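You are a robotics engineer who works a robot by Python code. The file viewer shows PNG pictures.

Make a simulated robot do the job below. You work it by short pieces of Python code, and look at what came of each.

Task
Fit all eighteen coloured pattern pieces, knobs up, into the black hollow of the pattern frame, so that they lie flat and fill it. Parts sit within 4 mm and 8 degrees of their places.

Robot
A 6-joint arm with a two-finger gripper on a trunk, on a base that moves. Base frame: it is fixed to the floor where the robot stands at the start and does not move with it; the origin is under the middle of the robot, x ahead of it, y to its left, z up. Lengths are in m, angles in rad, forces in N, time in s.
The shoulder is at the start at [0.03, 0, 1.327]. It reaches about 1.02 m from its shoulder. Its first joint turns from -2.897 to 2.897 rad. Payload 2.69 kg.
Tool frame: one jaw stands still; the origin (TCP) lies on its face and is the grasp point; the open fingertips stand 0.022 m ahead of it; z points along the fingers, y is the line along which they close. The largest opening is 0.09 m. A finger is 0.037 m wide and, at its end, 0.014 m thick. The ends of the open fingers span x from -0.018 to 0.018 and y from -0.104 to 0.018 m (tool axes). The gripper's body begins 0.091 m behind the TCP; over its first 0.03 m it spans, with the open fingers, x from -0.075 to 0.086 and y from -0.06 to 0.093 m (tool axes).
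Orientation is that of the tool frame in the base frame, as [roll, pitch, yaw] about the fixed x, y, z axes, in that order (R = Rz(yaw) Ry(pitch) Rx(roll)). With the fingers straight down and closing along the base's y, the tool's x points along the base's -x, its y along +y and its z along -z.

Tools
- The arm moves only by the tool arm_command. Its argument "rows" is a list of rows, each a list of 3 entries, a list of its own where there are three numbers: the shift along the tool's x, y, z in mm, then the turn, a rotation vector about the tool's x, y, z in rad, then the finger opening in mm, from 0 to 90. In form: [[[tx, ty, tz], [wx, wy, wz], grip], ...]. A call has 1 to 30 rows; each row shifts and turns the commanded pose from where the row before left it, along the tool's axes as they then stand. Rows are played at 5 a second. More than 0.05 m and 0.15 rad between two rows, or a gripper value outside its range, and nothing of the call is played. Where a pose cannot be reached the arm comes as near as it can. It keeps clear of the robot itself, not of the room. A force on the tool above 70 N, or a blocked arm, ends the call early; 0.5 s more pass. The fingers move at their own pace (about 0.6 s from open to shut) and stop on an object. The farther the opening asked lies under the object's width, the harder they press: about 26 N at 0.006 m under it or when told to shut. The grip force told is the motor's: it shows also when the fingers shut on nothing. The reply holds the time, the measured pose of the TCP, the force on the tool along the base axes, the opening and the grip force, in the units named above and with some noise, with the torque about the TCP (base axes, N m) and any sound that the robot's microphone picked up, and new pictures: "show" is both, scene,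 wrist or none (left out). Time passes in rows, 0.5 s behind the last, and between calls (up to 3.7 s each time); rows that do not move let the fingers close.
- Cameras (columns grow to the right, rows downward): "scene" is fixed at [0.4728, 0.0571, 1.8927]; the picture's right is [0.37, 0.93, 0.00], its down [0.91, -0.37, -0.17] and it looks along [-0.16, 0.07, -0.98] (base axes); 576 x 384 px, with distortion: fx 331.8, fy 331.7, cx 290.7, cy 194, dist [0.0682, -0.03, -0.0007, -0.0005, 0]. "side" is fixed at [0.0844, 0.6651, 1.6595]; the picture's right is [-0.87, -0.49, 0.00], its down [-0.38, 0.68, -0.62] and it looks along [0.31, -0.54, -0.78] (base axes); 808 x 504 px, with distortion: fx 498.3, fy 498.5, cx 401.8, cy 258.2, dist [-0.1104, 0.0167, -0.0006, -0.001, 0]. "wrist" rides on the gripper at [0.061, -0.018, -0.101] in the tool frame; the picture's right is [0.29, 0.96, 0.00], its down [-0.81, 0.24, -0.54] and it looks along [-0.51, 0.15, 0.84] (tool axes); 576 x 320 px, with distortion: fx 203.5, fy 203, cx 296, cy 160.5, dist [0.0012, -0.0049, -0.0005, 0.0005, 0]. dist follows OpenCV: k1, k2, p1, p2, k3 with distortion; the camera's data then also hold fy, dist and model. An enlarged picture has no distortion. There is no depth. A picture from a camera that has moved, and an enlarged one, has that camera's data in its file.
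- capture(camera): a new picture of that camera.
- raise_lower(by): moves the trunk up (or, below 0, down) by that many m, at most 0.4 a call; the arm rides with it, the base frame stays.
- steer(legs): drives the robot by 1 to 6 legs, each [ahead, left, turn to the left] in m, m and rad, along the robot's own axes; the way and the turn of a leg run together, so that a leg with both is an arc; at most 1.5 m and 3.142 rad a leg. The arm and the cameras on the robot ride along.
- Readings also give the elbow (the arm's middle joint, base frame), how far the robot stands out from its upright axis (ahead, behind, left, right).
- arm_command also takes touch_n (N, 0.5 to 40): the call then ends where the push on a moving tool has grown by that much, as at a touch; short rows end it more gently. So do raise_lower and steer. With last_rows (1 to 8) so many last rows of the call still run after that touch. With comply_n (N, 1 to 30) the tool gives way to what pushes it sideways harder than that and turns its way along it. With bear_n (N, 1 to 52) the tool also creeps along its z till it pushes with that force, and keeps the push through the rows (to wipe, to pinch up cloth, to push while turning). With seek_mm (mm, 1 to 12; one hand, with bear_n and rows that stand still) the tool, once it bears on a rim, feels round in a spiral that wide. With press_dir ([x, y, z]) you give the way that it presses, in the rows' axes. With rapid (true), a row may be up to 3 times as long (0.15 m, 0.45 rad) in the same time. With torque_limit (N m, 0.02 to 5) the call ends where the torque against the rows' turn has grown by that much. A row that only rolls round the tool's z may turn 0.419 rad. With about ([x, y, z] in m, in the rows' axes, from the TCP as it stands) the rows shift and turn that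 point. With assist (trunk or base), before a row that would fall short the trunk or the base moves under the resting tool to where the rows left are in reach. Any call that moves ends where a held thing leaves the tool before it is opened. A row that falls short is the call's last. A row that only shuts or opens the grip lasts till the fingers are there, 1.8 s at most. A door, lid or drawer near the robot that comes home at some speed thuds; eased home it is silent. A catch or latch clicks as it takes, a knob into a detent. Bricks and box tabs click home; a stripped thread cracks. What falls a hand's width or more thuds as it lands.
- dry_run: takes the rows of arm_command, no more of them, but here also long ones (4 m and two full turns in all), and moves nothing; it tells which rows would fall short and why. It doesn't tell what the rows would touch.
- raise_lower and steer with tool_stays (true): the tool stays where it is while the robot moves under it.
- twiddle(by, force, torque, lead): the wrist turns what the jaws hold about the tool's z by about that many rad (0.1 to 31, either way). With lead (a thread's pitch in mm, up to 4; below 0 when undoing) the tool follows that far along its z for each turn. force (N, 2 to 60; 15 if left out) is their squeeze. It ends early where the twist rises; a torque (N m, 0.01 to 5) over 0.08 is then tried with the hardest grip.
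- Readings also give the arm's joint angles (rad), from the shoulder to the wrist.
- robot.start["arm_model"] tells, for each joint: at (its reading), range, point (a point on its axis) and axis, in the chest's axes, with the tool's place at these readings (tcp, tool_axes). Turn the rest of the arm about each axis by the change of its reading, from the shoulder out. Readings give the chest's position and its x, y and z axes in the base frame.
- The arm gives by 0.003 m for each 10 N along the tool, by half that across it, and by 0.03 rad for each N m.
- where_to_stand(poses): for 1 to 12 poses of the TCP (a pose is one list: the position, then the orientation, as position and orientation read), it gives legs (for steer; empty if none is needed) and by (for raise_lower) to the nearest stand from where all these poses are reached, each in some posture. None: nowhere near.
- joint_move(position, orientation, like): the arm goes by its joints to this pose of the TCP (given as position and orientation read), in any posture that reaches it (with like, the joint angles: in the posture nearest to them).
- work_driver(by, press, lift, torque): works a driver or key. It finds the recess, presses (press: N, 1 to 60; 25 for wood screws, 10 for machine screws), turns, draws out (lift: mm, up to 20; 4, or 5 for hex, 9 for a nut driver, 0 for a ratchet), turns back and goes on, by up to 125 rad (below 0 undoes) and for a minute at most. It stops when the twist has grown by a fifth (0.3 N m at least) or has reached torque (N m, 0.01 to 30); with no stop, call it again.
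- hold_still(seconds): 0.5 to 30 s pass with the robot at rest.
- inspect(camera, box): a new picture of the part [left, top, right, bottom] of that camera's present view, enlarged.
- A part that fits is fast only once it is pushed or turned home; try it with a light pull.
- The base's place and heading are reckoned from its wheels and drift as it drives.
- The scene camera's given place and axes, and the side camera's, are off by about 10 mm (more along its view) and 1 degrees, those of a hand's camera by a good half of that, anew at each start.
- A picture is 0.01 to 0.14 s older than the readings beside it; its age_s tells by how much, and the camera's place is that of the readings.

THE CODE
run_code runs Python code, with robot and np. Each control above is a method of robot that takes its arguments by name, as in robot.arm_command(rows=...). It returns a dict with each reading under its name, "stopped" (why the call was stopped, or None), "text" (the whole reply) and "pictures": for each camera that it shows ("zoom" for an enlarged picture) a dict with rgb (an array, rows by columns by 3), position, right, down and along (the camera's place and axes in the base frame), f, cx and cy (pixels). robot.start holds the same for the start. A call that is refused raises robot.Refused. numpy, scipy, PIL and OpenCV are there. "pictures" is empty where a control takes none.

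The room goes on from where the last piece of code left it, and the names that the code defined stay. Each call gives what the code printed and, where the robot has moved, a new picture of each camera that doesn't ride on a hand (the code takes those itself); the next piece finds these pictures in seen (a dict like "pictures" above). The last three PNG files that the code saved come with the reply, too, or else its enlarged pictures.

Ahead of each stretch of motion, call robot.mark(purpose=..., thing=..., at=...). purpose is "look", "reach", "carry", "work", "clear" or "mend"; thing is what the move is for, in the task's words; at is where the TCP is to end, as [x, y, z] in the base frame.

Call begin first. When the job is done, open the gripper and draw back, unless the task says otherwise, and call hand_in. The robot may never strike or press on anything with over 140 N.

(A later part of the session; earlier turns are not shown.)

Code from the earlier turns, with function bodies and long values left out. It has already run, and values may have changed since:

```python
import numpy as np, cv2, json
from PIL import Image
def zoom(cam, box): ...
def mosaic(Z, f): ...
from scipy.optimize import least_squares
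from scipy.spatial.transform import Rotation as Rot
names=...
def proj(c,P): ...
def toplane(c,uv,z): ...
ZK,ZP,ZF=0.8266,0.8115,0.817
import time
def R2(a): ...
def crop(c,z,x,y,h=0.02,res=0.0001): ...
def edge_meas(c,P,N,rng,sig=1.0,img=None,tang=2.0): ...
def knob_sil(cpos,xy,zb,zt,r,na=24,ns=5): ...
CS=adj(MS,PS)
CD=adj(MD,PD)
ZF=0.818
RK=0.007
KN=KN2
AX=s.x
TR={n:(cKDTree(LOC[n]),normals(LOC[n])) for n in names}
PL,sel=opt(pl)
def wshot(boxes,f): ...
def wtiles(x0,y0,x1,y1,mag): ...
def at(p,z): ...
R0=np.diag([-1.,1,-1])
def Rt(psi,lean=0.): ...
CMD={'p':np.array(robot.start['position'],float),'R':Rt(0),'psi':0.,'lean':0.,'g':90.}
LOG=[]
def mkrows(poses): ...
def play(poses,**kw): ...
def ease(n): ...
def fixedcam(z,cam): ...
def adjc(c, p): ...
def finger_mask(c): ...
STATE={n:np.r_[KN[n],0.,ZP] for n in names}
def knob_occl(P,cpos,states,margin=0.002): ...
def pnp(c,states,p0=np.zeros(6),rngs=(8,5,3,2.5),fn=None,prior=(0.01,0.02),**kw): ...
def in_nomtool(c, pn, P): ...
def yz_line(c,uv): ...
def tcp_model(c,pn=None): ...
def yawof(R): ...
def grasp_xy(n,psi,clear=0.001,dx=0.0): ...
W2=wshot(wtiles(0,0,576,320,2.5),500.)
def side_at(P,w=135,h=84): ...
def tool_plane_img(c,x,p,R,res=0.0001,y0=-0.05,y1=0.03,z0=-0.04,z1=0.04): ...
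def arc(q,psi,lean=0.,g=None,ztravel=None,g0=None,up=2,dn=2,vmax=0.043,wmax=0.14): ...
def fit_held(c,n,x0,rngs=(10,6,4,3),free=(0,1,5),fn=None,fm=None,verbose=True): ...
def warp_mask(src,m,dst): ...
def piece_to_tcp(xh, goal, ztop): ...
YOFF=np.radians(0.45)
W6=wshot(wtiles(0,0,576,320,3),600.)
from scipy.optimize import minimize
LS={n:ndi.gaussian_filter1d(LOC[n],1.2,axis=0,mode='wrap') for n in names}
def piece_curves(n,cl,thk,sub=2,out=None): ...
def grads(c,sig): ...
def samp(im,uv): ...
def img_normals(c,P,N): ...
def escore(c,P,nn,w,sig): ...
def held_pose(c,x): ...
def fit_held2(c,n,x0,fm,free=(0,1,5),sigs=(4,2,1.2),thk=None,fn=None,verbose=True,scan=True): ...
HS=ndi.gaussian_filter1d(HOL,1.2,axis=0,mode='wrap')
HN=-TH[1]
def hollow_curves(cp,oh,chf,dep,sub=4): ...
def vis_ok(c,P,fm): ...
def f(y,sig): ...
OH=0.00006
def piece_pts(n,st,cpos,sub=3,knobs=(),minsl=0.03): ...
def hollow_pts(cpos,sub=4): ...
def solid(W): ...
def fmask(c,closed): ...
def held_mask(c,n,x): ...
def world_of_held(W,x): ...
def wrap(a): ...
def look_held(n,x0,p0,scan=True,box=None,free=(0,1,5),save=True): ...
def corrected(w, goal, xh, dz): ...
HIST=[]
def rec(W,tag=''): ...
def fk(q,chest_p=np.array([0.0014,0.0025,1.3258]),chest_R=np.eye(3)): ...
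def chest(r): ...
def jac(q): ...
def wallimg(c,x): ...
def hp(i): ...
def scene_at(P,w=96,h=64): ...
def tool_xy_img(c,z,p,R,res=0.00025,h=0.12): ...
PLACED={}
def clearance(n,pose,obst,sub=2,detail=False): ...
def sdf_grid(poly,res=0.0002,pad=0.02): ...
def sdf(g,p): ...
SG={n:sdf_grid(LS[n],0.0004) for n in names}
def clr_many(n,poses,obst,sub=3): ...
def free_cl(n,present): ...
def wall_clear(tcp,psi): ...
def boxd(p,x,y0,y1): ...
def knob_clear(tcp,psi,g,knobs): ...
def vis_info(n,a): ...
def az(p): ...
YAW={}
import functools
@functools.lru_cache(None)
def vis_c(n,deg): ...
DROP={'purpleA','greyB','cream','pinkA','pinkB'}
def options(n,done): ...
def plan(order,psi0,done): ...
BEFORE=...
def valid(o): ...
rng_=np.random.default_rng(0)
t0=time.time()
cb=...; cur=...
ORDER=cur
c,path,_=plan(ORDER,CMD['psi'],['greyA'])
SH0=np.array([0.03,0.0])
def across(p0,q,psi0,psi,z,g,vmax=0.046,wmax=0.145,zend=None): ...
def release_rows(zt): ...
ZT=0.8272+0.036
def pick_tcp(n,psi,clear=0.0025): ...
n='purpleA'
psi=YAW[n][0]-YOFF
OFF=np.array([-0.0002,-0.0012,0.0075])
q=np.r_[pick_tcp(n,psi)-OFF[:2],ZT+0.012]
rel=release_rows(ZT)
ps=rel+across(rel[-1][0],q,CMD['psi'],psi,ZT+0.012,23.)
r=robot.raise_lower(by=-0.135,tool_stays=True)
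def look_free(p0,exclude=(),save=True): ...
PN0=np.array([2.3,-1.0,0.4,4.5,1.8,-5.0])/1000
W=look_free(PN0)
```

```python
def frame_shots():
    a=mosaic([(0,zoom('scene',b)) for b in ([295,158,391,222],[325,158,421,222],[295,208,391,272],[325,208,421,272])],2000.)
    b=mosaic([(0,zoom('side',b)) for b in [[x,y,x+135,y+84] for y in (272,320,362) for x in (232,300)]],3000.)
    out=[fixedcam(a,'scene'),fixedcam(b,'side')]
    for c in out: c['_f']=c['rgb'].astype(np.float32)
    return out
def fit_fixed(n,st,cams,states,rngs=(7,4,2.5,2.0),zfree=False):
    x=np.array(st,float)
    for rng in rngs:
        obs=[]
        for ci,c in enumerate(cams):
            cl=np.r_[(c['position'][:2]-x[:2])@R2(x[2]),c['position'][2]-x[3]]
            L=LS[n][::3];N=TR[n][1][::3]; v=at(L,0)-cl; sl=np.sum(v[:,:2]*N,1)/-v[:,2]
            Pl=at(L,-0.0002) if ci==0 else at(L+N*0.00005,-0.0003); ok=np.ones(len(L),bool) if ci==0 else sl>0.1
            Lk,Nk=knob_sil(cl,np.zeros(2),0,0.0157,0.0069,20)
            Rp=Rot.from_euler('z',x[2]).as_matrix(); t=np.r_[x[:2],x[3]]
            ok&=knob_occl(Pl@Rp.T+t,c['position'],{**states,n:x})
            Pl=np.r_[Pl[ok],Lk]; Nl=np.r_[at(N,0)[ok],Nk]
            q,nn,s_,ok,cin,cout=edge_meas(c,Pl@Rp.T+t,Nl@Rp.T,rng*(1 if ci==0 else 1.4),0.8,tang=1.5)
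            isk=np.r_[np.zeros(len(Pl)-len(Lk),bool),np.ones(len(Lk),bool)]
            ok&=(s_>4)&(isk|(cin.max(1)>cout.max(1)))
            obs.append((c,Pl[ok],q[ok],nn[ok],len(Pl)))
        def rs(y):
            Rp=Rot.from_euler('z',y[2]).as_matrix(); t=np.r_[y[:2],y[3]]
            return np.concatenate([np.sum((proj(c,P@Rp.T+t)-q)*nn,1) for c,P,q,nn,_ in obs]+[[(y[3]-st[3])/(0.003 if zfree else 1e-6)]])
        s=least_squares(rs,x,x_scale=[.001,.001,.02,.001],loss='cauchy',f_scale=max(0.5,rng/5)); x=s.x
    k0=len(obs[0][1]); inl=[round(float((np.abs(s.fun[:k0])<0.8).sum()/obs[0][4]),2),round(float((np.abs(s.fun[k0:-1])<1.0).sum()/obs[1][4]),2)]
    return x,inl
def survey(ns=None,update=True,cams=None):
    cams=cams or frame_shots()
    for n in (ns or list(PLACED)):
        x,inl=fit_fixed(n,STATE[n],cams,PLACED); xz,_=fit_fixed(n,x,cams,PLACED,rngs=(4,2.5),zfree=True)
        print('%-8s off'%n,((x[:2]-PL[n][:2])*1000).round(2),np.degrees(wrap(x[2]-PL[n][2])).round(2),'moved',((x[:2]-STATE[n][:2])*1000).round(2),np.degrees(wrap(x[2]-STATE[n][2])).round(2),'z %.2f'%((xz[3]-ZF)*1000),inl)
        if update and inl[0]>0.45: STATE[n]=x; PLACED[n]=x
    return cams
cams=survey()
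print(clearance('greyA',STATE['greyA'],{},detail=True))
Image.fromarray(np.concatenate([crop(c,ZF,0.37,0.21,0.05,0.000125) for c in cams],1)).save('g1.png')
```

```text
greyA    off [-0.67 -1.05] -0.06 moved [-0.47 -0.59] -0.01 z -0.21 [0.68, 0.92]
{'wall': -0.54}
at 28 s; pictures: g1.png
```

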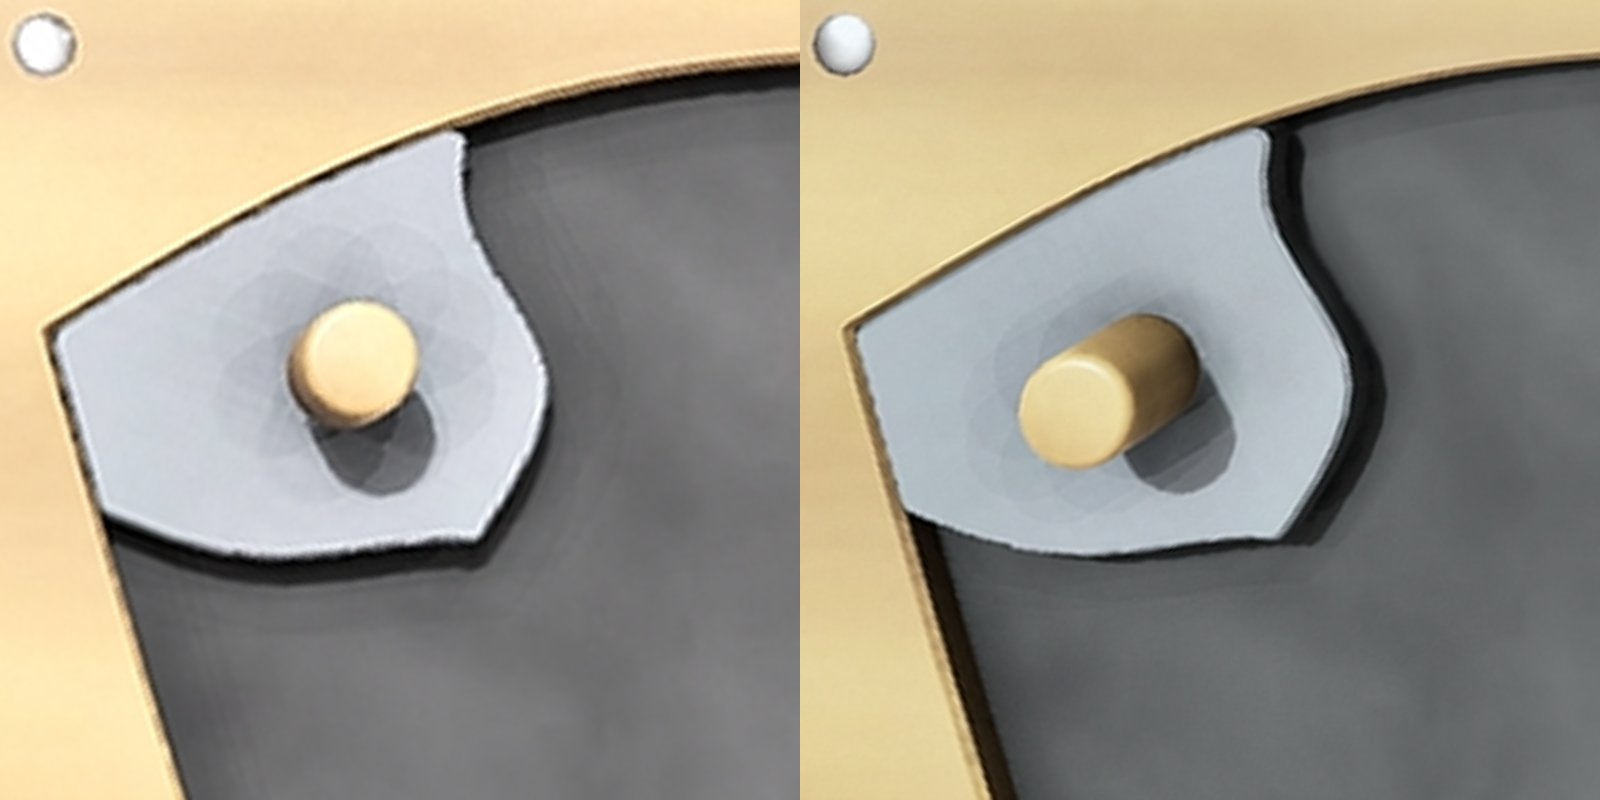

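```python
def knob_in_tool(W,n):
    pT,RT=tcp_model(W); return RT.T@(np.r_[STATE[n][:2],ZP]-pT),pT,RT
def aim_knob(W,n,ky=-0.0100,kx=0.0):
    pT,RT=tcp_model(W); want=np.r_[STATE[n][:2],ZP]-Rt(yawof(RT))@[kx,ky,0.023]
    # the tip, not the TCP, matters: allow for the small tilt
    tip=pT+RT@[0,0,0.015]; wtip=want+Rt(yawof(RT))@[0,0,0.015]
    print('knob in tool',(knob_in_tool(W,n)[0]*1000).round(2),'to go',((wtip-tip)*1000).round(2))
    return wtip-tip
n='purpleA'; CUR=n
d=aim_knob(W,n); p0=CMD['p'].copy(); psi=CMD['psi']; dz=d[2]+0.020
ps=[(p0+np.r_[d[:2]*a,dz*b],psi,0,23) for a,b in ((0.6,0.25),(1,0.6),(1,0.85),(1,1))]
r=play(ps); print(r['joint angles'])
W=look_free(W['pnp'],save=False); rec(W,'hoverpick'); d=aim_knob(W,n)
```

```text
knob in tool [  2.43 -10.97  74.13] to go [ -2.92  -1.04 -51.09]
t 29.2 pos [0.3474, -0.1594, 0.8477] err [1.6 2.3 3.6] [-0.03  0.29 -0.21] F [-0.3, -0.1, -0.6] gap 0.0229 0.0 stop None
[0.466, 0.483, 0.0, 2.41, -0.007, 0.25, -0.449]
pnp n 980 mad 0.36 p [-1.5 -0.1  0.9  2.6  3.  -6.2] sd [0.1 0.1 0.1 0.3 0.2 0.2]
true-cmd [3.04 1.12 9.84] [-0.08  0.46  0.16] true-read [ 1.4  -1.19  6.25] true-fk [1.37 2.37 5.13]
knob in tool [  0.01 -11.22  42.47] to go [ -0.23  -1.26 -19.45]
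at 29 s; pictures: scene, side, 418_zoom.png, 419_zoom.png, 420_zoom.png
```

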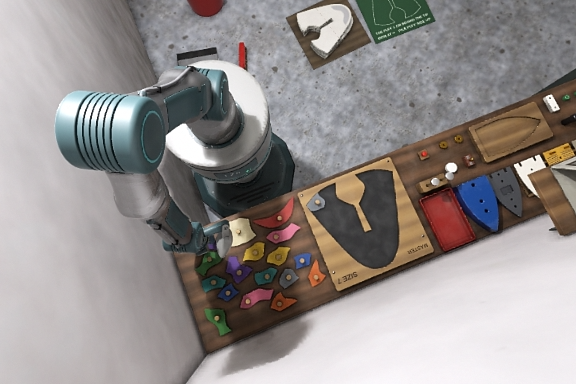

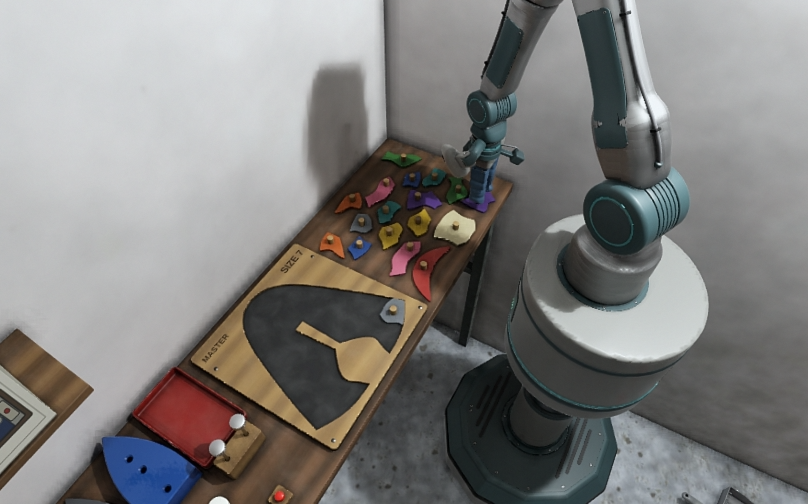

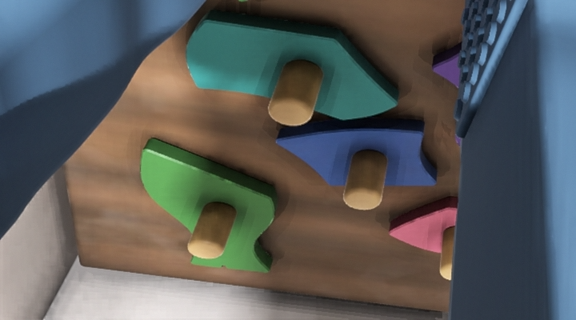

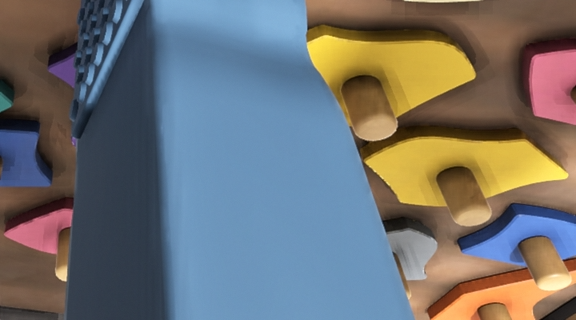

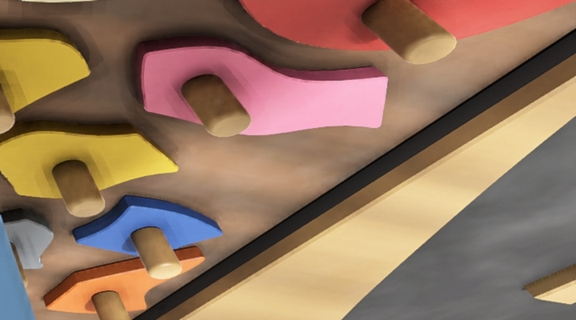

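```python
def descend_pick(d,g=23.,over=0.0003):
    p0=CMD['p'].copy(); psi=CMD['psi']; dz=d[2]-over
    ps=[(p0+np.r_[d[:2],-0.003],psi,0,g)]+[(p0+np.r_[d[:2],dz+h],psi,0,g) for h in (0.011,0.006,0.0025,0.0008,0)]
    zs=LOG[-1]['position'][2]-p0[2]
    r=play(ps,touch_n=4.0)
    if r['stopped']: CMD['p'][2]=r['position'][2]-zs
    return r
r=descend_pick(d); print(r['joint angles'])
W=look_free(W['pnp'],save=False); rec(W,'down'); d=aim_knob(W,n)
def close_and_measure(n,W):
    pT,RT=tcp_model(W); k=knob_in_tool(W,n)[0]
    r=play([(CMD['p'].copy(),CMD['psi'],0,10.)])
    x0=np.r_[k[0],-0.0075,0.023,0,0,STATE[n][2]-yawof(RT)]
    W2_,x,w=look_held(n,x0,W['pnp'])
    print('on table: moved',((w[:2]-STATE[n][:2])*1000).round(2),np.degrees(wrap(w[2]-STATE[n][2])).round(2),'z',round((w[3]-ZP)*1000,2))
    return W2_,x,w
if abs(d[2])<0.001: W,xh,w=close_and_measure(n,W)
```

```text
t 30.6 pos [0.3464, -0.1625, 0.8274] err [0.9 0.5 3. ] [-0.03  0.29 -0.21] F [-0.4, 0.4, 0.4] gap 0.0229 0.1 stop None
[0.471, 0.539, 0.0, 2.405, -0.009, 0.201, -0.45]
pnp n 857 mad 0.3 p [ 1.2 -0.8  0.2  3.4  0.  -5.5] sd [0.1 0.1 0.1 0.3 0.3 0.2]
true-cmd [ 3.07  1.1  10.52] [-0.1   0.49  0.11] true-read [2.19 0.64 7.47] true-fk [1.85 2.65 5.31]
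knob in tool [-0.06 -9.96 23.39] to go [-0.01  0.02 -0.37]
t 31.4 pos [0.3468, -0.1624, 0.8276] err [1.3 0.6 3.2] [ 0.15  0.4  -0.27] F [0.5, 0.6, 0.5] gap 0.0132 12.0 stop None
held purpleA mm [-0.08 -8.21 23.  ] deg [ 0.    0.   -0.65] n 412 score 3.514
pnp n 858 mad 0.32 p [ 0.8 -0.2  0.3  4.6  0.9 -6.2] sd [0.1 0.1 0.1 0.4 0.3 0.3]
piece-nominal mm [  -4.43 -419.5 ] deg -103.64 top-ZF -5.97 | true-cmd [ 3.45  1.28 10.68] [0.05 0.56 0.12] true-read [2.17 0.71 7.44]
on table: moved [0.38 1.99] -0.98 z 0.53
at 31 s; pictures: scene, side, g1.png, g2.png
```

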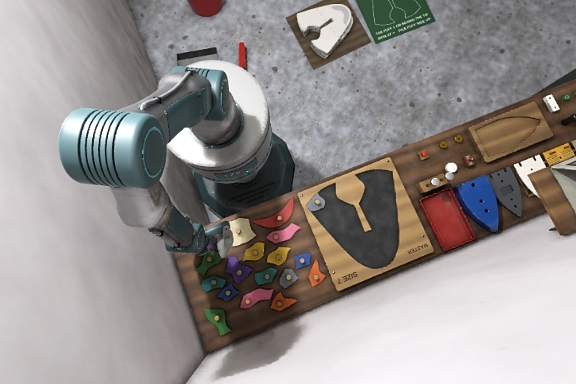

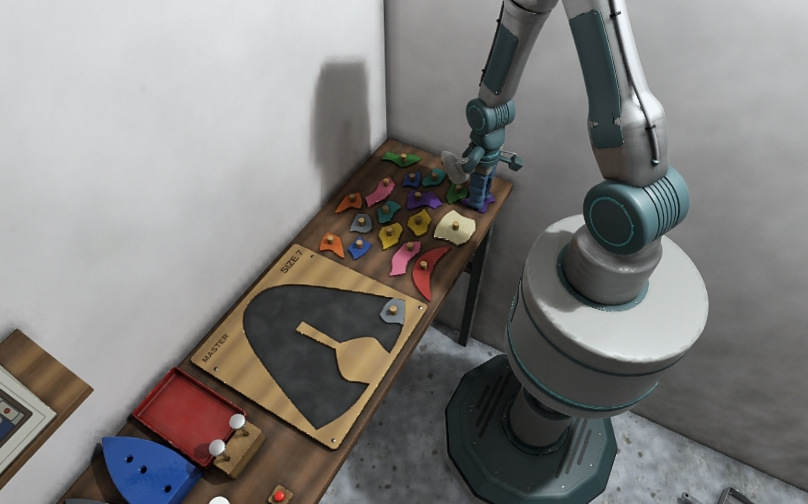

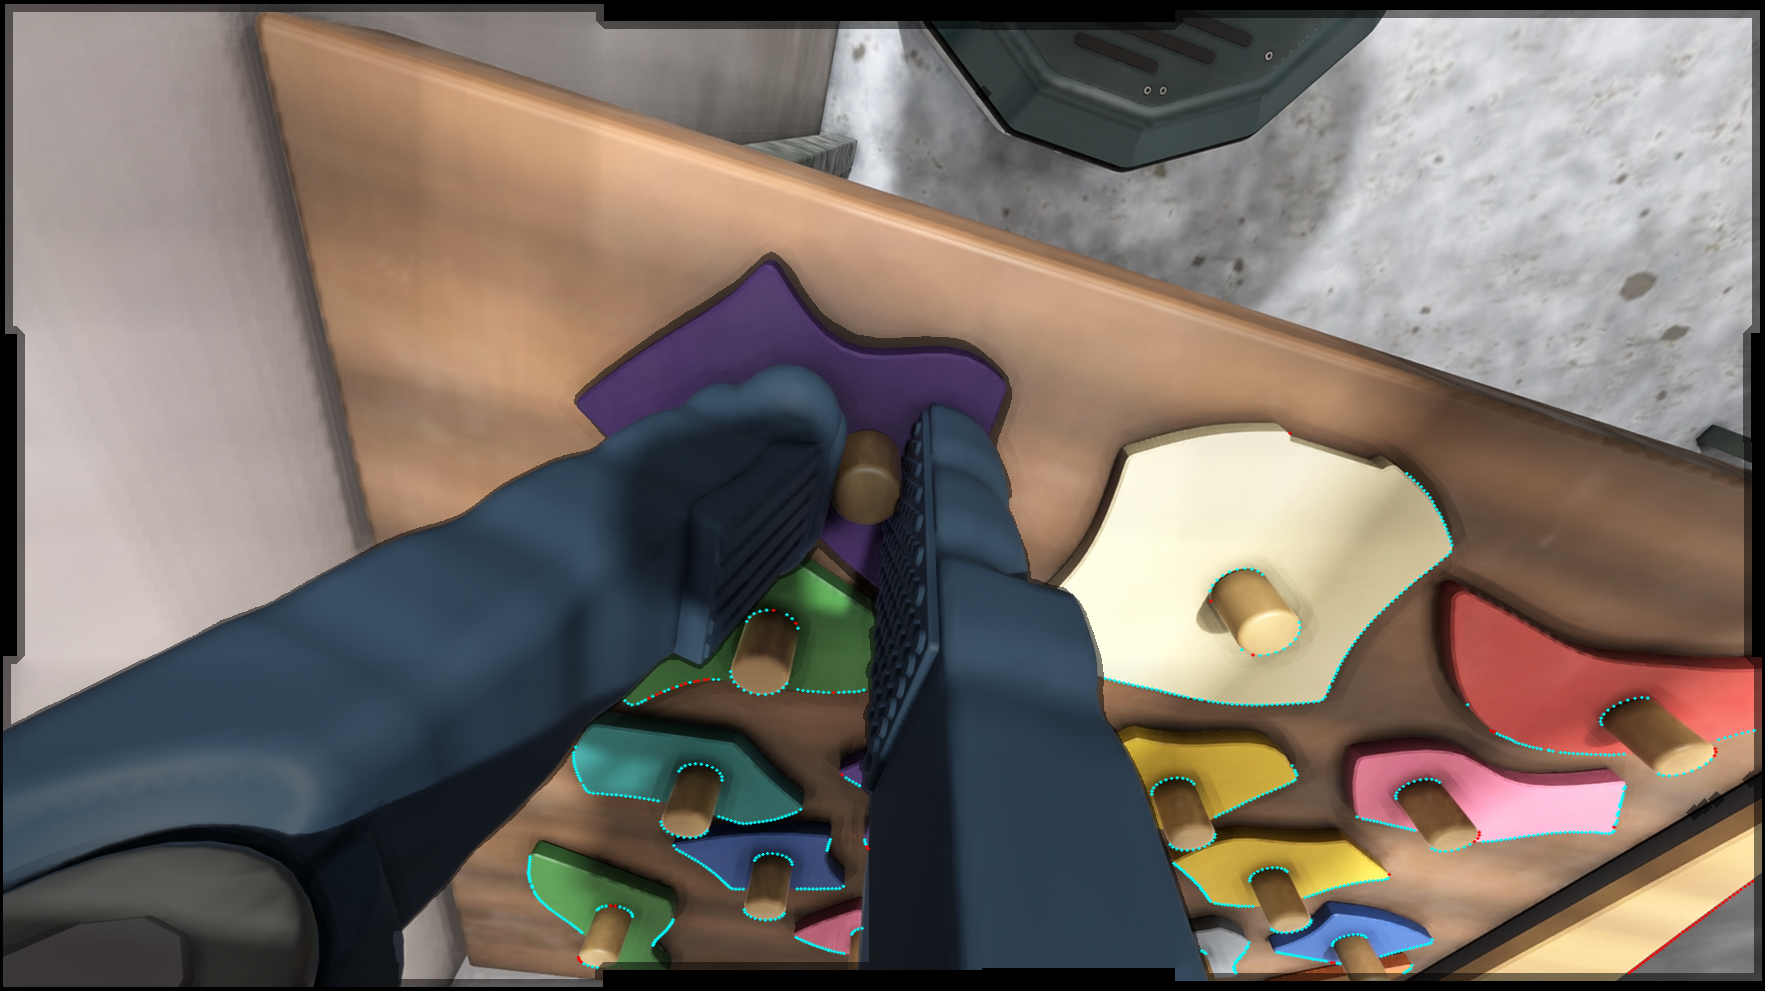

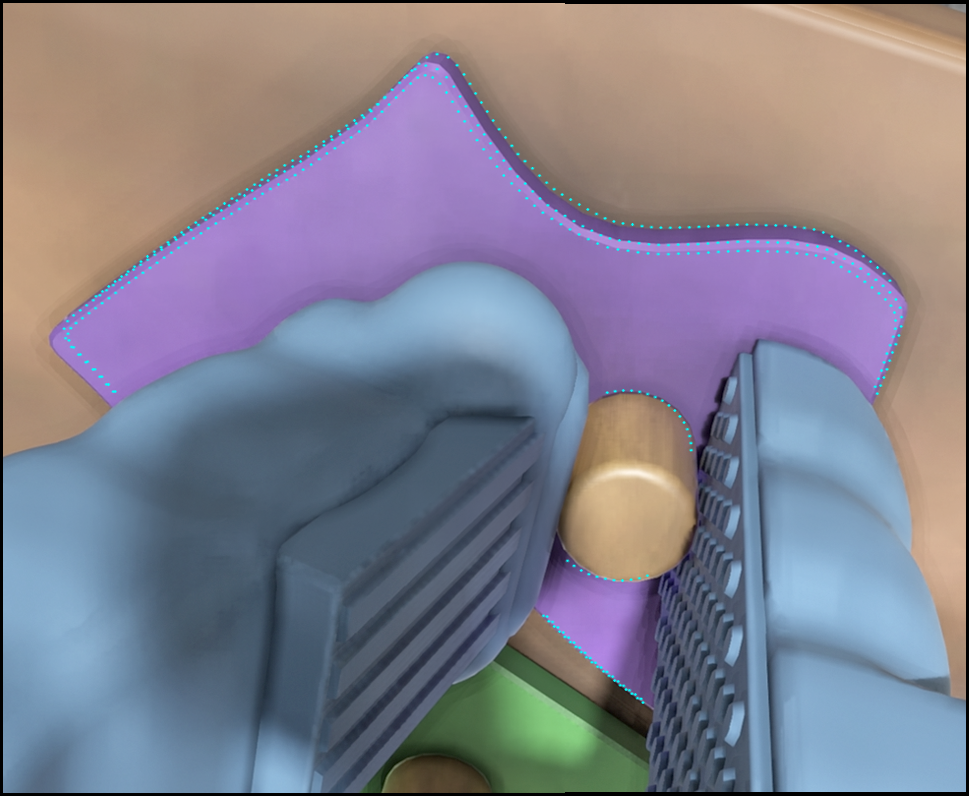

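```python
Hh=W['H']; fmh=fmask(Hh,True)
for tx in (0,0.03,-0.03,0.06):
    x0=xh.copy(); x0[3]=tx
    x,sc=fit_held2(Hh,n,x0,fmh,free=(0,1,2,3,4,5),scan=False,sigs=(4,2.5,1.2,1.2))
    if tx==0 or sc>bs: bs,bx,bv=sc,x,Hh['_vis']
Image.fromarray(bv).save('g2.png')
pT,RT=tcp_model(W)
SS3=side_at(pT+[0,0,-0.02],67,42); Image.fromarray(np.clip((SS3['rgb']/255)**0.7*255,0,255).astype(np.uint8)).save('g3.png')
```

```text
held purpleA mm [ 0.2  -7.98 22.51] deg [ 2.43 -0.67 -0.83] n 415 score 3.835
held purpleA mm [ 0.21 -7.97 22.48] deg [ 2.45 -0.66 -0.84] n 415 score 3.837
held purpleA mm [ 0.2  -7.98 22.48] deg [ 2.43 -0.66 -0.82] n 415 score 3.837
held purpleA mm [ 0.2  -7.97 22.49] deg [ 2.45 -0.67 -0.83] n 415 score 3.836
at 31 s; pictures: g2.png, g3.png
```

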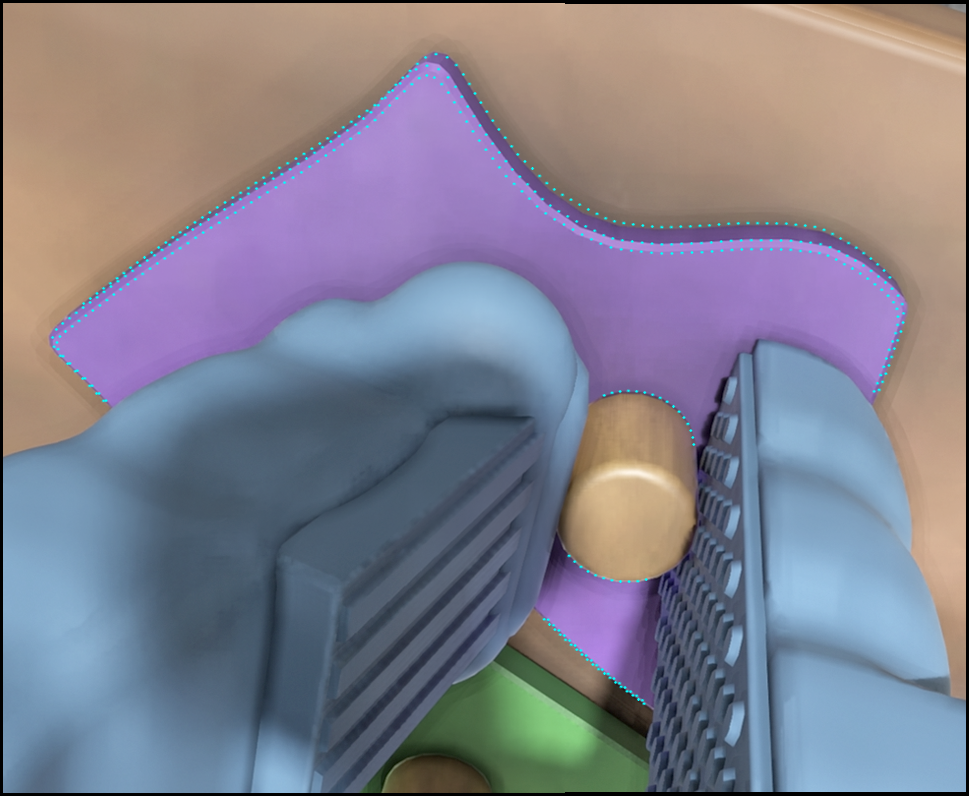

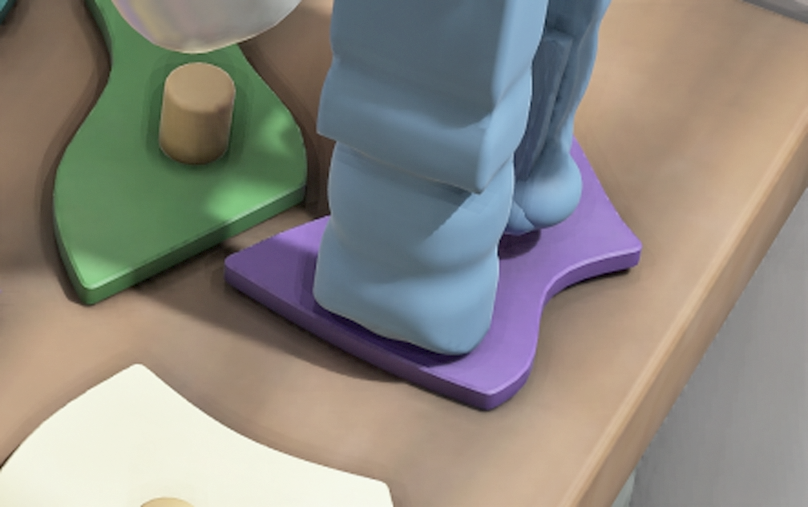

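```python
xh=bx
def Rt(psi,lean=0.):
    t=np.zeros(3); t[:2]=lean
    return Rot.from_euler('z',psi).as_matrix()@R0@Rot.from_rotvec(t).as_matrix()
def split(R,near):
    s=least_squares(lambda v:Rot.from_matrix(Rt(v[0],v[1:]).T@R).as_rotvec(),[near+wrap(yawof(R)-near),0,0]); return s.x[0],s.x[1:]
TRAIL=[]
_play0=play
def play(poses,**kw):
    r=_play0(poses,**kw); TRAIL.append(dict(poses=[(np.array(p[0]),Rt(p[1],p[2])) for p in poses],r=r)); return r
def rec(W,tag=''):
    pT,RT=tcp_model(W); HIST.append(dict(tag=tag,cmd=CMD['p'].copy(),Rc=CMD['R'].copy(),true=pT,Rt=RT,r=LOG[-1],i=len(TRAIL)))
def radtan(p):
    a=az(p); return np.array([np.cos(a),np.sin(a),0]),np.array([-np.sin(a),np.cos(a),0])
def tool_for_piece(x,goal,ztop,near):
    Rrel=Rot.from_rotvec([x[3],x[4],0]).as_matrix()@R0@Rot.from_euler('z',x[5]).as_matrix()
    R=Rot.from_euler('z',goal[2]).as_matrix()@Rrel.T
    return np.r_[goal[:2],ztop]-R@x[:3],R
def best_pose(n,obst,R=0.0025,cap=0.01,da=1.0,pen=0.02,step=0.00025):
    g=np.arange(-R,R+1e-6,step); a=np.radians(np.linspace(-da,da,5))
    G=np.stack(np.meshgrid(g,g,a,indexing='ij'),-1); o=clr_many(n,PL[n]+G.reshape(-1,3),obst,sub=3)
    C=np.min(list(o.values()),0).reshape(G.shape[:3]); S=np.minimum(C,cap)-pen*np.hypot(G[...,0],G[...,1])-0.005*np.abs(G[...,2])
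    j=np.unravel_index(S.argmax(),S.shape); return PL[n]+G[j],C[j]
def carry(n,x,goal,off,roff,h=0.009,short=0.0012,zt=None):
    zt=ZT+0.003-0.0 if zt is None else zt
    near=CMD['psi']+wrap(goal[2]-STATE[n][2])
    p,R=tool_for_piece(x,goal,ZF+h,near); q=p-off; psi,lean=split(Rot.from_rotvec(-roff).as_matrix()@R,near)
    er,et=radtan(q); u=er+et; q=q-u*short
    p0=CMD['p'].copy(); g=CMD['g']; zt=p0[2]+0.036
    ps=[[np.r_[p0[:2],p0[2]+dz],CMD['psi'],CMD['lean'],g] for dz in (0.005,0.019,0.031)]
    A=across(p0,q-u*0.0045,CMD['psi'],psi,zt,g)
    for i,a in enumerate(A): a[2]=lean*(i+1)/len(A)
    A[-1][0][2]=zt-0.003
    ps+=A+[[q-u*a+[0,0,b],psi,lean,g] for a,b in ((0.003,0.011),(0.0015,0.005),(0.0004,0.0015),(0,0))]
    return ps
def run(ps,**kw):
    while len(ps)>30: k_=len(ps)//2 if len(ps)>58 else len(ps)-min(30,len(ps)-3); play(ps[:k_],**kw); ps=ps[k_:]
    return play(ps,**kw)
goal,cl=best_pose(n,PLACED); print('goal',((goal-PL[n])[:2]*1000).round(2),np.degrees(goal[2]-PL[n][2]),cl*1000)
ps=carry(n,xh,goal,np.array([0.0005,-0.0025,0.0105]),np.radians([-0.1,0.35,0.15]))
print(len(ps),robot.dry_run(rows=mkrows(ps))['text'])
robot.mark(purpose='carry',thing='purple pattern piece',at=[float(v) for v in ps[-1][0]-[0,0,0.009]])
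r=run(ps); print(r['joint angles'])
F6=(0,1,2,3,4,5)
def look_held(n,x0,p0,scan=False,save=True,free=F6):
    W=wshot(wtiles(0,0,576,320,3),600.)
    t,Rp=held_pose(W,x0); uv=proj(W,at(LS[n][::6],0)@Rp.T+t); uv=(uv-[W['cx'],W['cy']])/W['f']*203.5+[296,160.5]
    lo=np.maximum(uv.min(0)-12,0); hi=np.minimum(uv.max(0)+12,[576,225]); hi=np.maximum(hi,lo+[100,60])
    Hh=wshot(wtiles(int(lo[0]),int(lo[1]),int(hi[0]),int(hi[1]),6),1200.); fm=fmask(Hh,True)
    c=[fit_held2(Hh,n,x0,fm,free=free,scan=False,sigs=(3,1.8,1.2),verbose=False)]
    x1,_=fit_held2(Hh,n,x0,fm,scan=True,sigs=(5,3),verbose=False)
    c.append(fit_held2(Hh,n,x1,fm,free=free,scan=False,sigs=(4,2.5,1.2),verbose=False))
    x,sc=fit_held2(Hh,n,max(c,key=lambda t:t[1])[0],fm,free=free,scan=False,sigs=(1.2,))
    W['_fm']=fmask(W,True)|held_mask(W,n,x)
    pnp(W,{m:s_ for m,s_ in STATE.items() if m!=n},p0=p0,rngs=(16,9,5,3,2.5),fn='g1.png' if save else None)
    if save: Image.fromarray(Hh['_vis']).save('g2.png')
    w=world_of_held(W,x); pT,RT=tcp_model(W); t,Rp=held_pose(adjc(W,W['pnp']),x)
    zb=(at(LS[n][::6],0)@Rp.T+t)[:,2]-ZF; pf,_=fk(LOG[-1]['joint angles'],*chest(LOG[-1]))
    print('piece-nominal mm',((w[:2]-PL[n][:2])*1000).round(2),'deg',np.degrees(wrap(w[2]-PL[n][2])).round(2),'top-ZF',((w[3]-ZF)*1000).round(2),'(%.1f..%.1f)'%(zb.min()*1000,zb.max()*1000),'| true-cmd',((pT-CMD['p'])*1000).round(2),np.degrees(Rot.from_matrix(RT@CMD['R'].T).as_rotvec()).round(2),'true-fk',((pT-pf)*1000).round(1))
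    W['H']=Hh
    return W,x,w
W,xh,w=look_held(n,xh,PN0); rec(W,'hoverplace')
```

```text
goal [0.5 0. ] 0.0 0.5198645
22 every row is in reach
t 36.8 pos [0.3499, 0.2507, 0.8427] err [3.8 1.4 3.4] [ 0.18  0.07 -0.29] F [-0.1, 0.2, -0.3] gap 0.0129 10.7 stop None
[-0.661, 0.557, 0.0, 2.243, 0.021, 0.375, -1.157]
held purpleA mm [ 0.12 -8.02 24.78] deg [ 3.07 -0.43  1.67] n 395 score 4.479
pnp n 165 mad 0.3 p [ 4.1 -5.2  0.4 -5.4 -9.7 -9. ] sd [0.2 0.3 0.1 1.3 1.  0.8]
piece-nominal mm [2.51 0.98] deg 2.28 top-ZF 5.53 (4.8..7.2) | true-cmd [ 2.45 -0.22  9.22] [ 0.74 -0.37 -0.08] true-fk [-0.6  1.1  4.3]
at 37 s; pictures: scene, side, g1.png, g2.png
```

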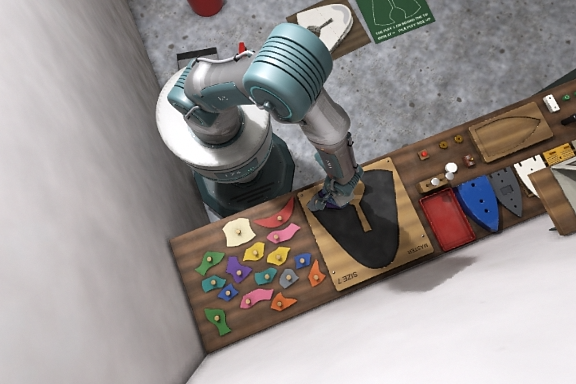

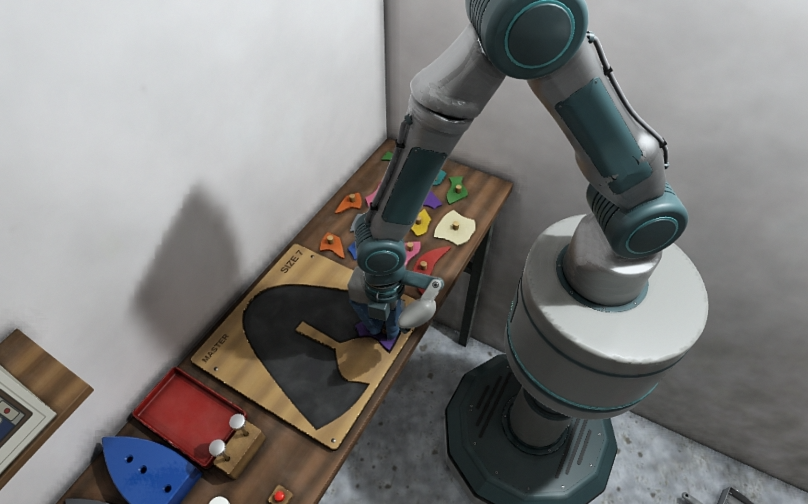

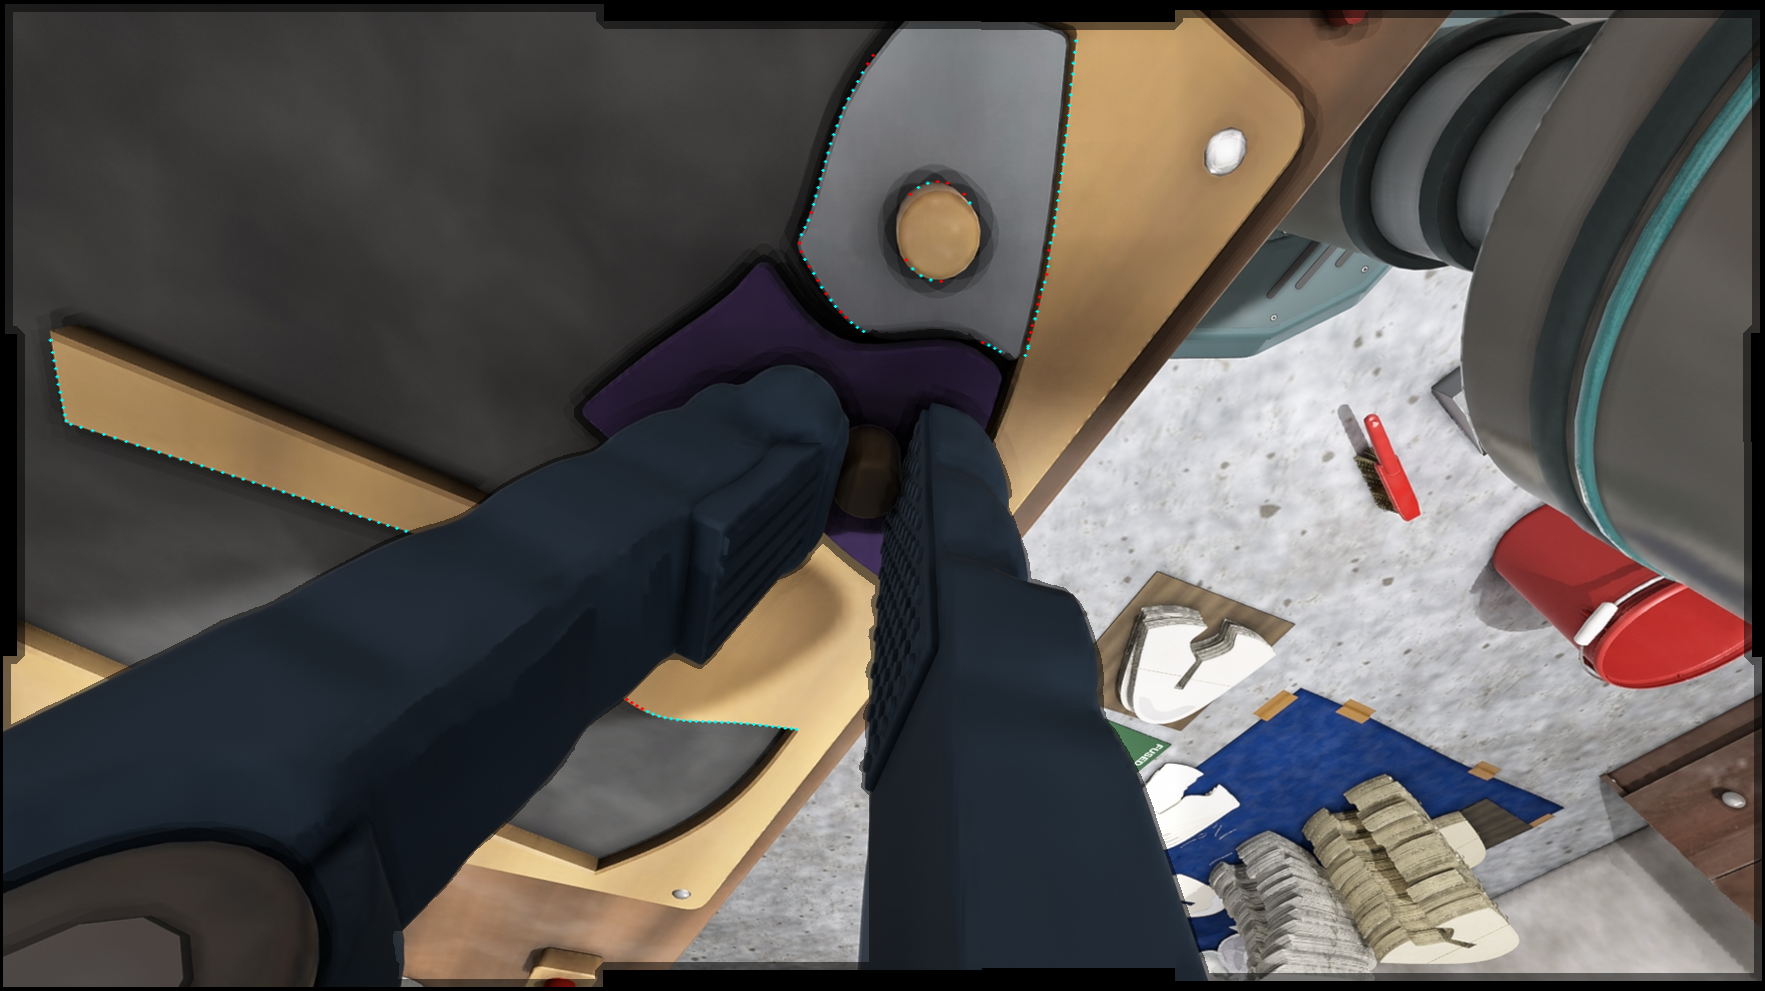

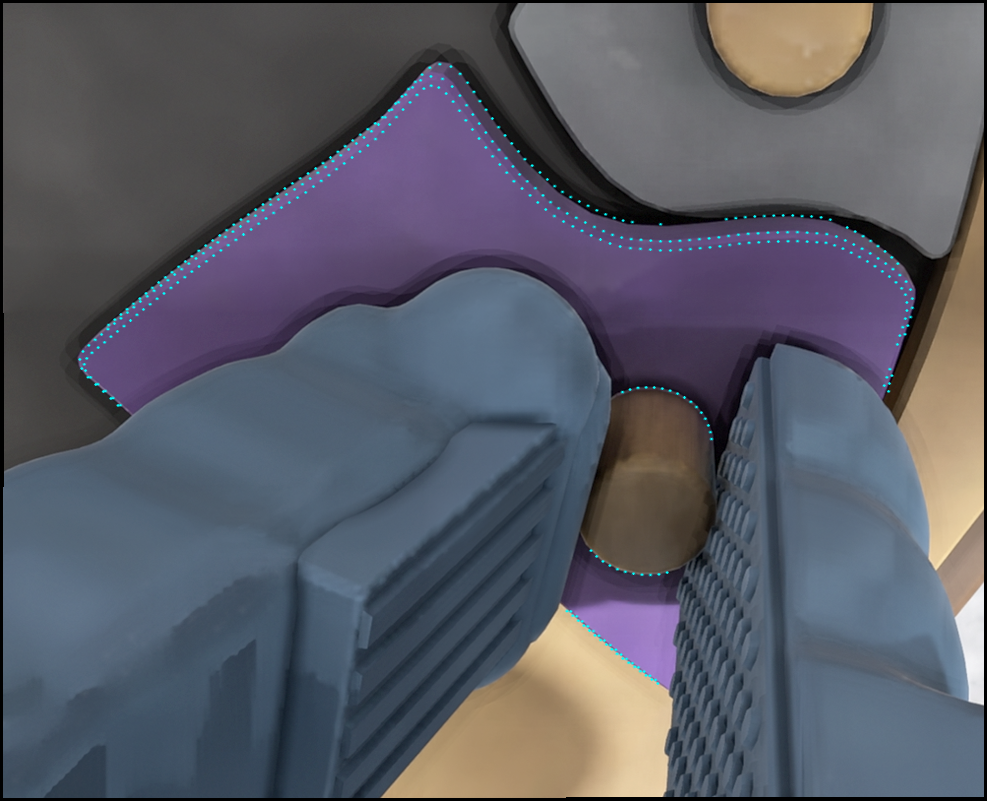

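```python
# outer edge of the frame as four lines (lower edge of its bevel), from the start mosaics
cF=np.array([0.48,AX[0]]); RF=R2(AX[1])
def fr(u,v): return np.c_[u,v]@RF.T+cF
sides={'-x':(0,-1,-0.1685,CS),'+x':(0,1,0.168,CS),'+y':(1,1,0.168,CS),'-y':(1,-1,-0.168,CD)}
OUTL=[];OUTN=[]
for k_,(ax_,sg,val,c) in sides.items():
    t=np.arange(-0.155,0.155,0.002)
    for rng in (9,4):
        v=np.full(len(t),val) if np.isscalar(val) else val
        P=fr(v,t) if ax_==0 else fr(t,v); N=np.tile(RF[:,ax_]*sg,(len(t),1))
        q,nn,st,ok,cin,cout=edge_meas(c,at(P,ZF-0.001),at(N,0),rng,0.8)
        l=(toplane(c,q,ZF-0.001)[:,:2]-cF)@RF; s=least_squares(lambda a:(l[ok,ax_]-a[0]-a[1]*t[ok])*1000,[np.median(l[ok,ax_]),0],loss='cauchy',f_scale=0.2)
        val=s.x[0]+s.x[1]*t
    print(k_,s.x*1000,np.median(np.abs(s.fun)).round(2),ok.mean())
    OUTL.append(fr(val,t) if ax_==0 else fr(t,val)); OUTN.append(N)
OUTL=np.concatenate(OUTL);OUTN=np.concatenate(OUTN)
def rim_curves(L,N,cp,dep):
    v=at(L,ZF)-cp; sl=np.sum(v[:,:2]*N,1)/-v[:,2]; N3=at(N,0); m2=sl<1; m3=sl<-0.1
    return np.r_[at(L-N*0.001,ZF),at(L,ZF-0.001)[m2],at(L,ZF-dep)[m3]],np.r_[N3,N3[m2],N3[m3]],np.r_[np.where(sl>1,1,0.5),np.where(sl[m2]>0,1,0.6),np.full(m3.sum(),0.6)]
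def show_curves(c,P,fn,fm=None):
    im=np.clip((c['rgb']/255)**0.8*255,0,255).astype(np.uint8)
    for u in proj(c,P): cv2.circle(im,(int(u[0]*16),int(u[1]*16)),11,(0,255,255),-1,cv2.LINE_AA,4)
    Image.fromarray(im).save(fn)
# check the outer lines in an earlier, well-fixed wrist view
for Wc in (W6,W2,W):
    c=adjc(Wc,Wc['pnp']); v=at(OUTL,ZF)-c['position']; sl=np.sum(v[:,:2]*OUTN,1)/-v[:,2]
    P=np.where((sl>1)[:,None],at(OUTL-OUTN*0.001,ZF),at(OUTL,ZF-0.001)); ok=vis_ok(c,P,Wc['_fm'])&(sl>0.02)
    q,nn,st,o2,_,_=edge_meas(c,P,at(OUTN,0),5,0.8); d=np.sum((toplane(c,q,P[:,2])[:,:2]-P[:,:2])*OUTN,1)*1000
    print([(int((ok&o2)[i*155:(i+1)*155].sum()),np.median(d[i*155:(i+1)*155][(ok&o2)[i*155:(i+1)*155]]).round(2) if (ok&o2)[i*155:(i+1)*155].any() else None) for i in range(4)])
```

```text
-x [-167.4592    0.5953] 0.06 1.0
+x [168.3447   0.0986] 0.06 1.0
+y [167.9857   0.0744] 0.09 1.0
-y [-167.7894   -0.1201] 0.06 1.0
[(0, None), (89, np.float64(-0.16)), (69, np.float64(0.06)), (116, np.float64(-0.03))]
[(0, None), (99, np.float64(-0.47)), (0, None), (0, None)]
[(79, np.float64(-1.0)), (0, None), (42, np.float64(3.31)), (8, np.float64(0.03))]
at 37 s; pictures: none, as the robot has not moved
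```

```python
def hollow_pts(cpos,sub=4):
    L=np.r_[HS[::sub]+HN[::sub]*OH,OUTL]; N=np.r_[HN[::sub],OUTN]; v=at(L,ZF)-cpos; sl=np.sum(v[:,:2]*N,1)/-v[:,2]
    return np.where((sl>1)[:,None],at(L-N*0.001,ZF),at(L,ZF-0.001)),at(N,0),sl>0.02
def refine_rim(W,states,fn=None,wp=0.5):
    c0=adjc(W,W['pnp']); cp=c0['position']
    P1,N1,w1=rim_curves(HS[::4]+HN[::4]*OH,HN[::4],cp,0.006); P2,N2,w2=rim_curves(OUTL,OUTN,cp,0.0125)
    keep=P2[:,2]>ZF-0.002; P2,N2,w2=P2[keep],N2[keep],w2[keep]
    if PLACED:   # the foot of the wall is hidden where pieces lie
        cov=np.min([sdf(SG[m],(P1[:,:2]-s_[:2])@R2(s_[2])) for m,s_ in PLACED.items()],0)<0.008
        keep=~(cov&(P1[:,2]<ZF-0.002)); P1,N1,w1=P1[keep],N1[keep],w1[keep]
    Ps,Ns,ws=[P1,P2],[N1,N2],[w1,w2]
    for m,st in states.items():
        Rp=Rot.from_euler('z',st[2]).as_matrix(); t=np.r_[st[:2],st[3]]
        P,N,w=piece_curves(m,Rp.T@(cp-t),0.006,sub=5); keep=(P[:,2]>-0.002); P,N,w=P[keep],N[keep],w[keep]
        Ps.append(P@Rp.T+t);Ns.append(N@Rp.T);ws.append(w*wp*np.where(np.linalg.norm(P[:,:2],axis=1)<0.0075,0.5,1))
    P,N,w=map(np.concatenate,(Ps,Ns,ws)); ok=vis_ok(c0,P,W['_fm'])&knob_occl(P,cp,states,-0.0005); P,N,w=P[ok],N[ok],w[ok]
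    _,nn=img_normals(c0,P,N); p=W['pnp'].copy()
    # whiten the six parameters by their effect on the picture
    J=np.array([np.sum((proj(adjc(W,p+np.eye(6)[i]*1e-5),P)-proj(c0,P))*nn,1)/1e-5 for i in range(6)]).T*np.sqrt(w/w.sum())[:,None]
    ev,V=np.linalg.eigh(J.T@J); Tm=V/np.sqrt(ev); y=np.zeros(6)
    for sig in (1.6,0.9):
        grads(W,sig)
        s=minimize(lambda y:-escore(adjc(W,p+Tm@y),P,nn,w,sig)/w.sum(),y,method='Nelder-Mead',options=dict(initial_simplex=y+np.r_[np.zeros((1,6)),np.eye(6)*0.3],xatol=0.01,fatol=1e-4)); y=s.x
    W['pnp']=p+Tm@y
    print('rim refine',((Tm@y)*1000).round(2),'score',round(-s.fun,2),'n',len(P))
    if fn: show_curves(adjc(W,W['pnp']),P,fn)
oth={m:s_ for m,s_ in STATE.items() if m!=n}
for p0 in (PN0,PN0*0,W['pnp']):
    pnp(W,oth,p0=p0,rngs=(16,12,9,5,3,2.5)); refine_rim(W,oth,'g1.png')
    pT,RT=tcp_model(W); pf,Rf=fk(LOG[-1]['joint angles'],*chest(LOG[-1])); w=world_of_held(W,xh)
    print('true-fk',((pT-pf)*1000).round(2),(Rot.from_matrix(RT@Rf.T).as_rotvec()*1000).round(1),'piece',((w[:2]-PL[n][:2])*1000).round(2),np.degrees(wrap(w[2]-PL[n][2])).round(2),((w[3]-ZF)*1000).round(2))
```

```text
pnp n 315 mad 0.1 p [ 3.5 -3.6 -1.3  2.7 -0.4 -7.2] sd [0.1 0.1 0.1 0.4 0.7 0.4]
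rim refine [ 0.05 -0.1  -0.04 -0.31 -0.71  0.12] score 5.44 n 985
true-fk [-0.74  0.63  6.01] [-3.7 -3.1  7.1] piece [2.29 0.24] 2.46 7.2
pnp n 315 mad 0.1 p [ 3.5 -3.6 -1.3  2.7 -0.4 -7.2] sd [0.1 0.1 0.1 0.4 0.7 0.3]
rim refine [ 0.05 -0.1  -0.03 -0.26 -0.71  0.05] score 5.44 n 985
true-fk [-0.74  0.63  6.01] [-3.7 -3.2  7.2] piece [2.29 0.24] 2.47 7.19
pnp n 315 mad 0.1 p [ 3.6 -3.6 -1.3  2.7 -0.4 -7.2] sd [0.1 0.1 0.1 0.4 0.7 0.4]
rim refine [ 0.04 -0.1  -0.04 -0.29 -0.66  0.1 ] score 5.44 n 985
true-fk [-0.74  0.63  6.01] [-3.7 -3.2  7.2] piece [2.29 0.24] 2.47 7.19
at 37 s; pictures: g1.png
```

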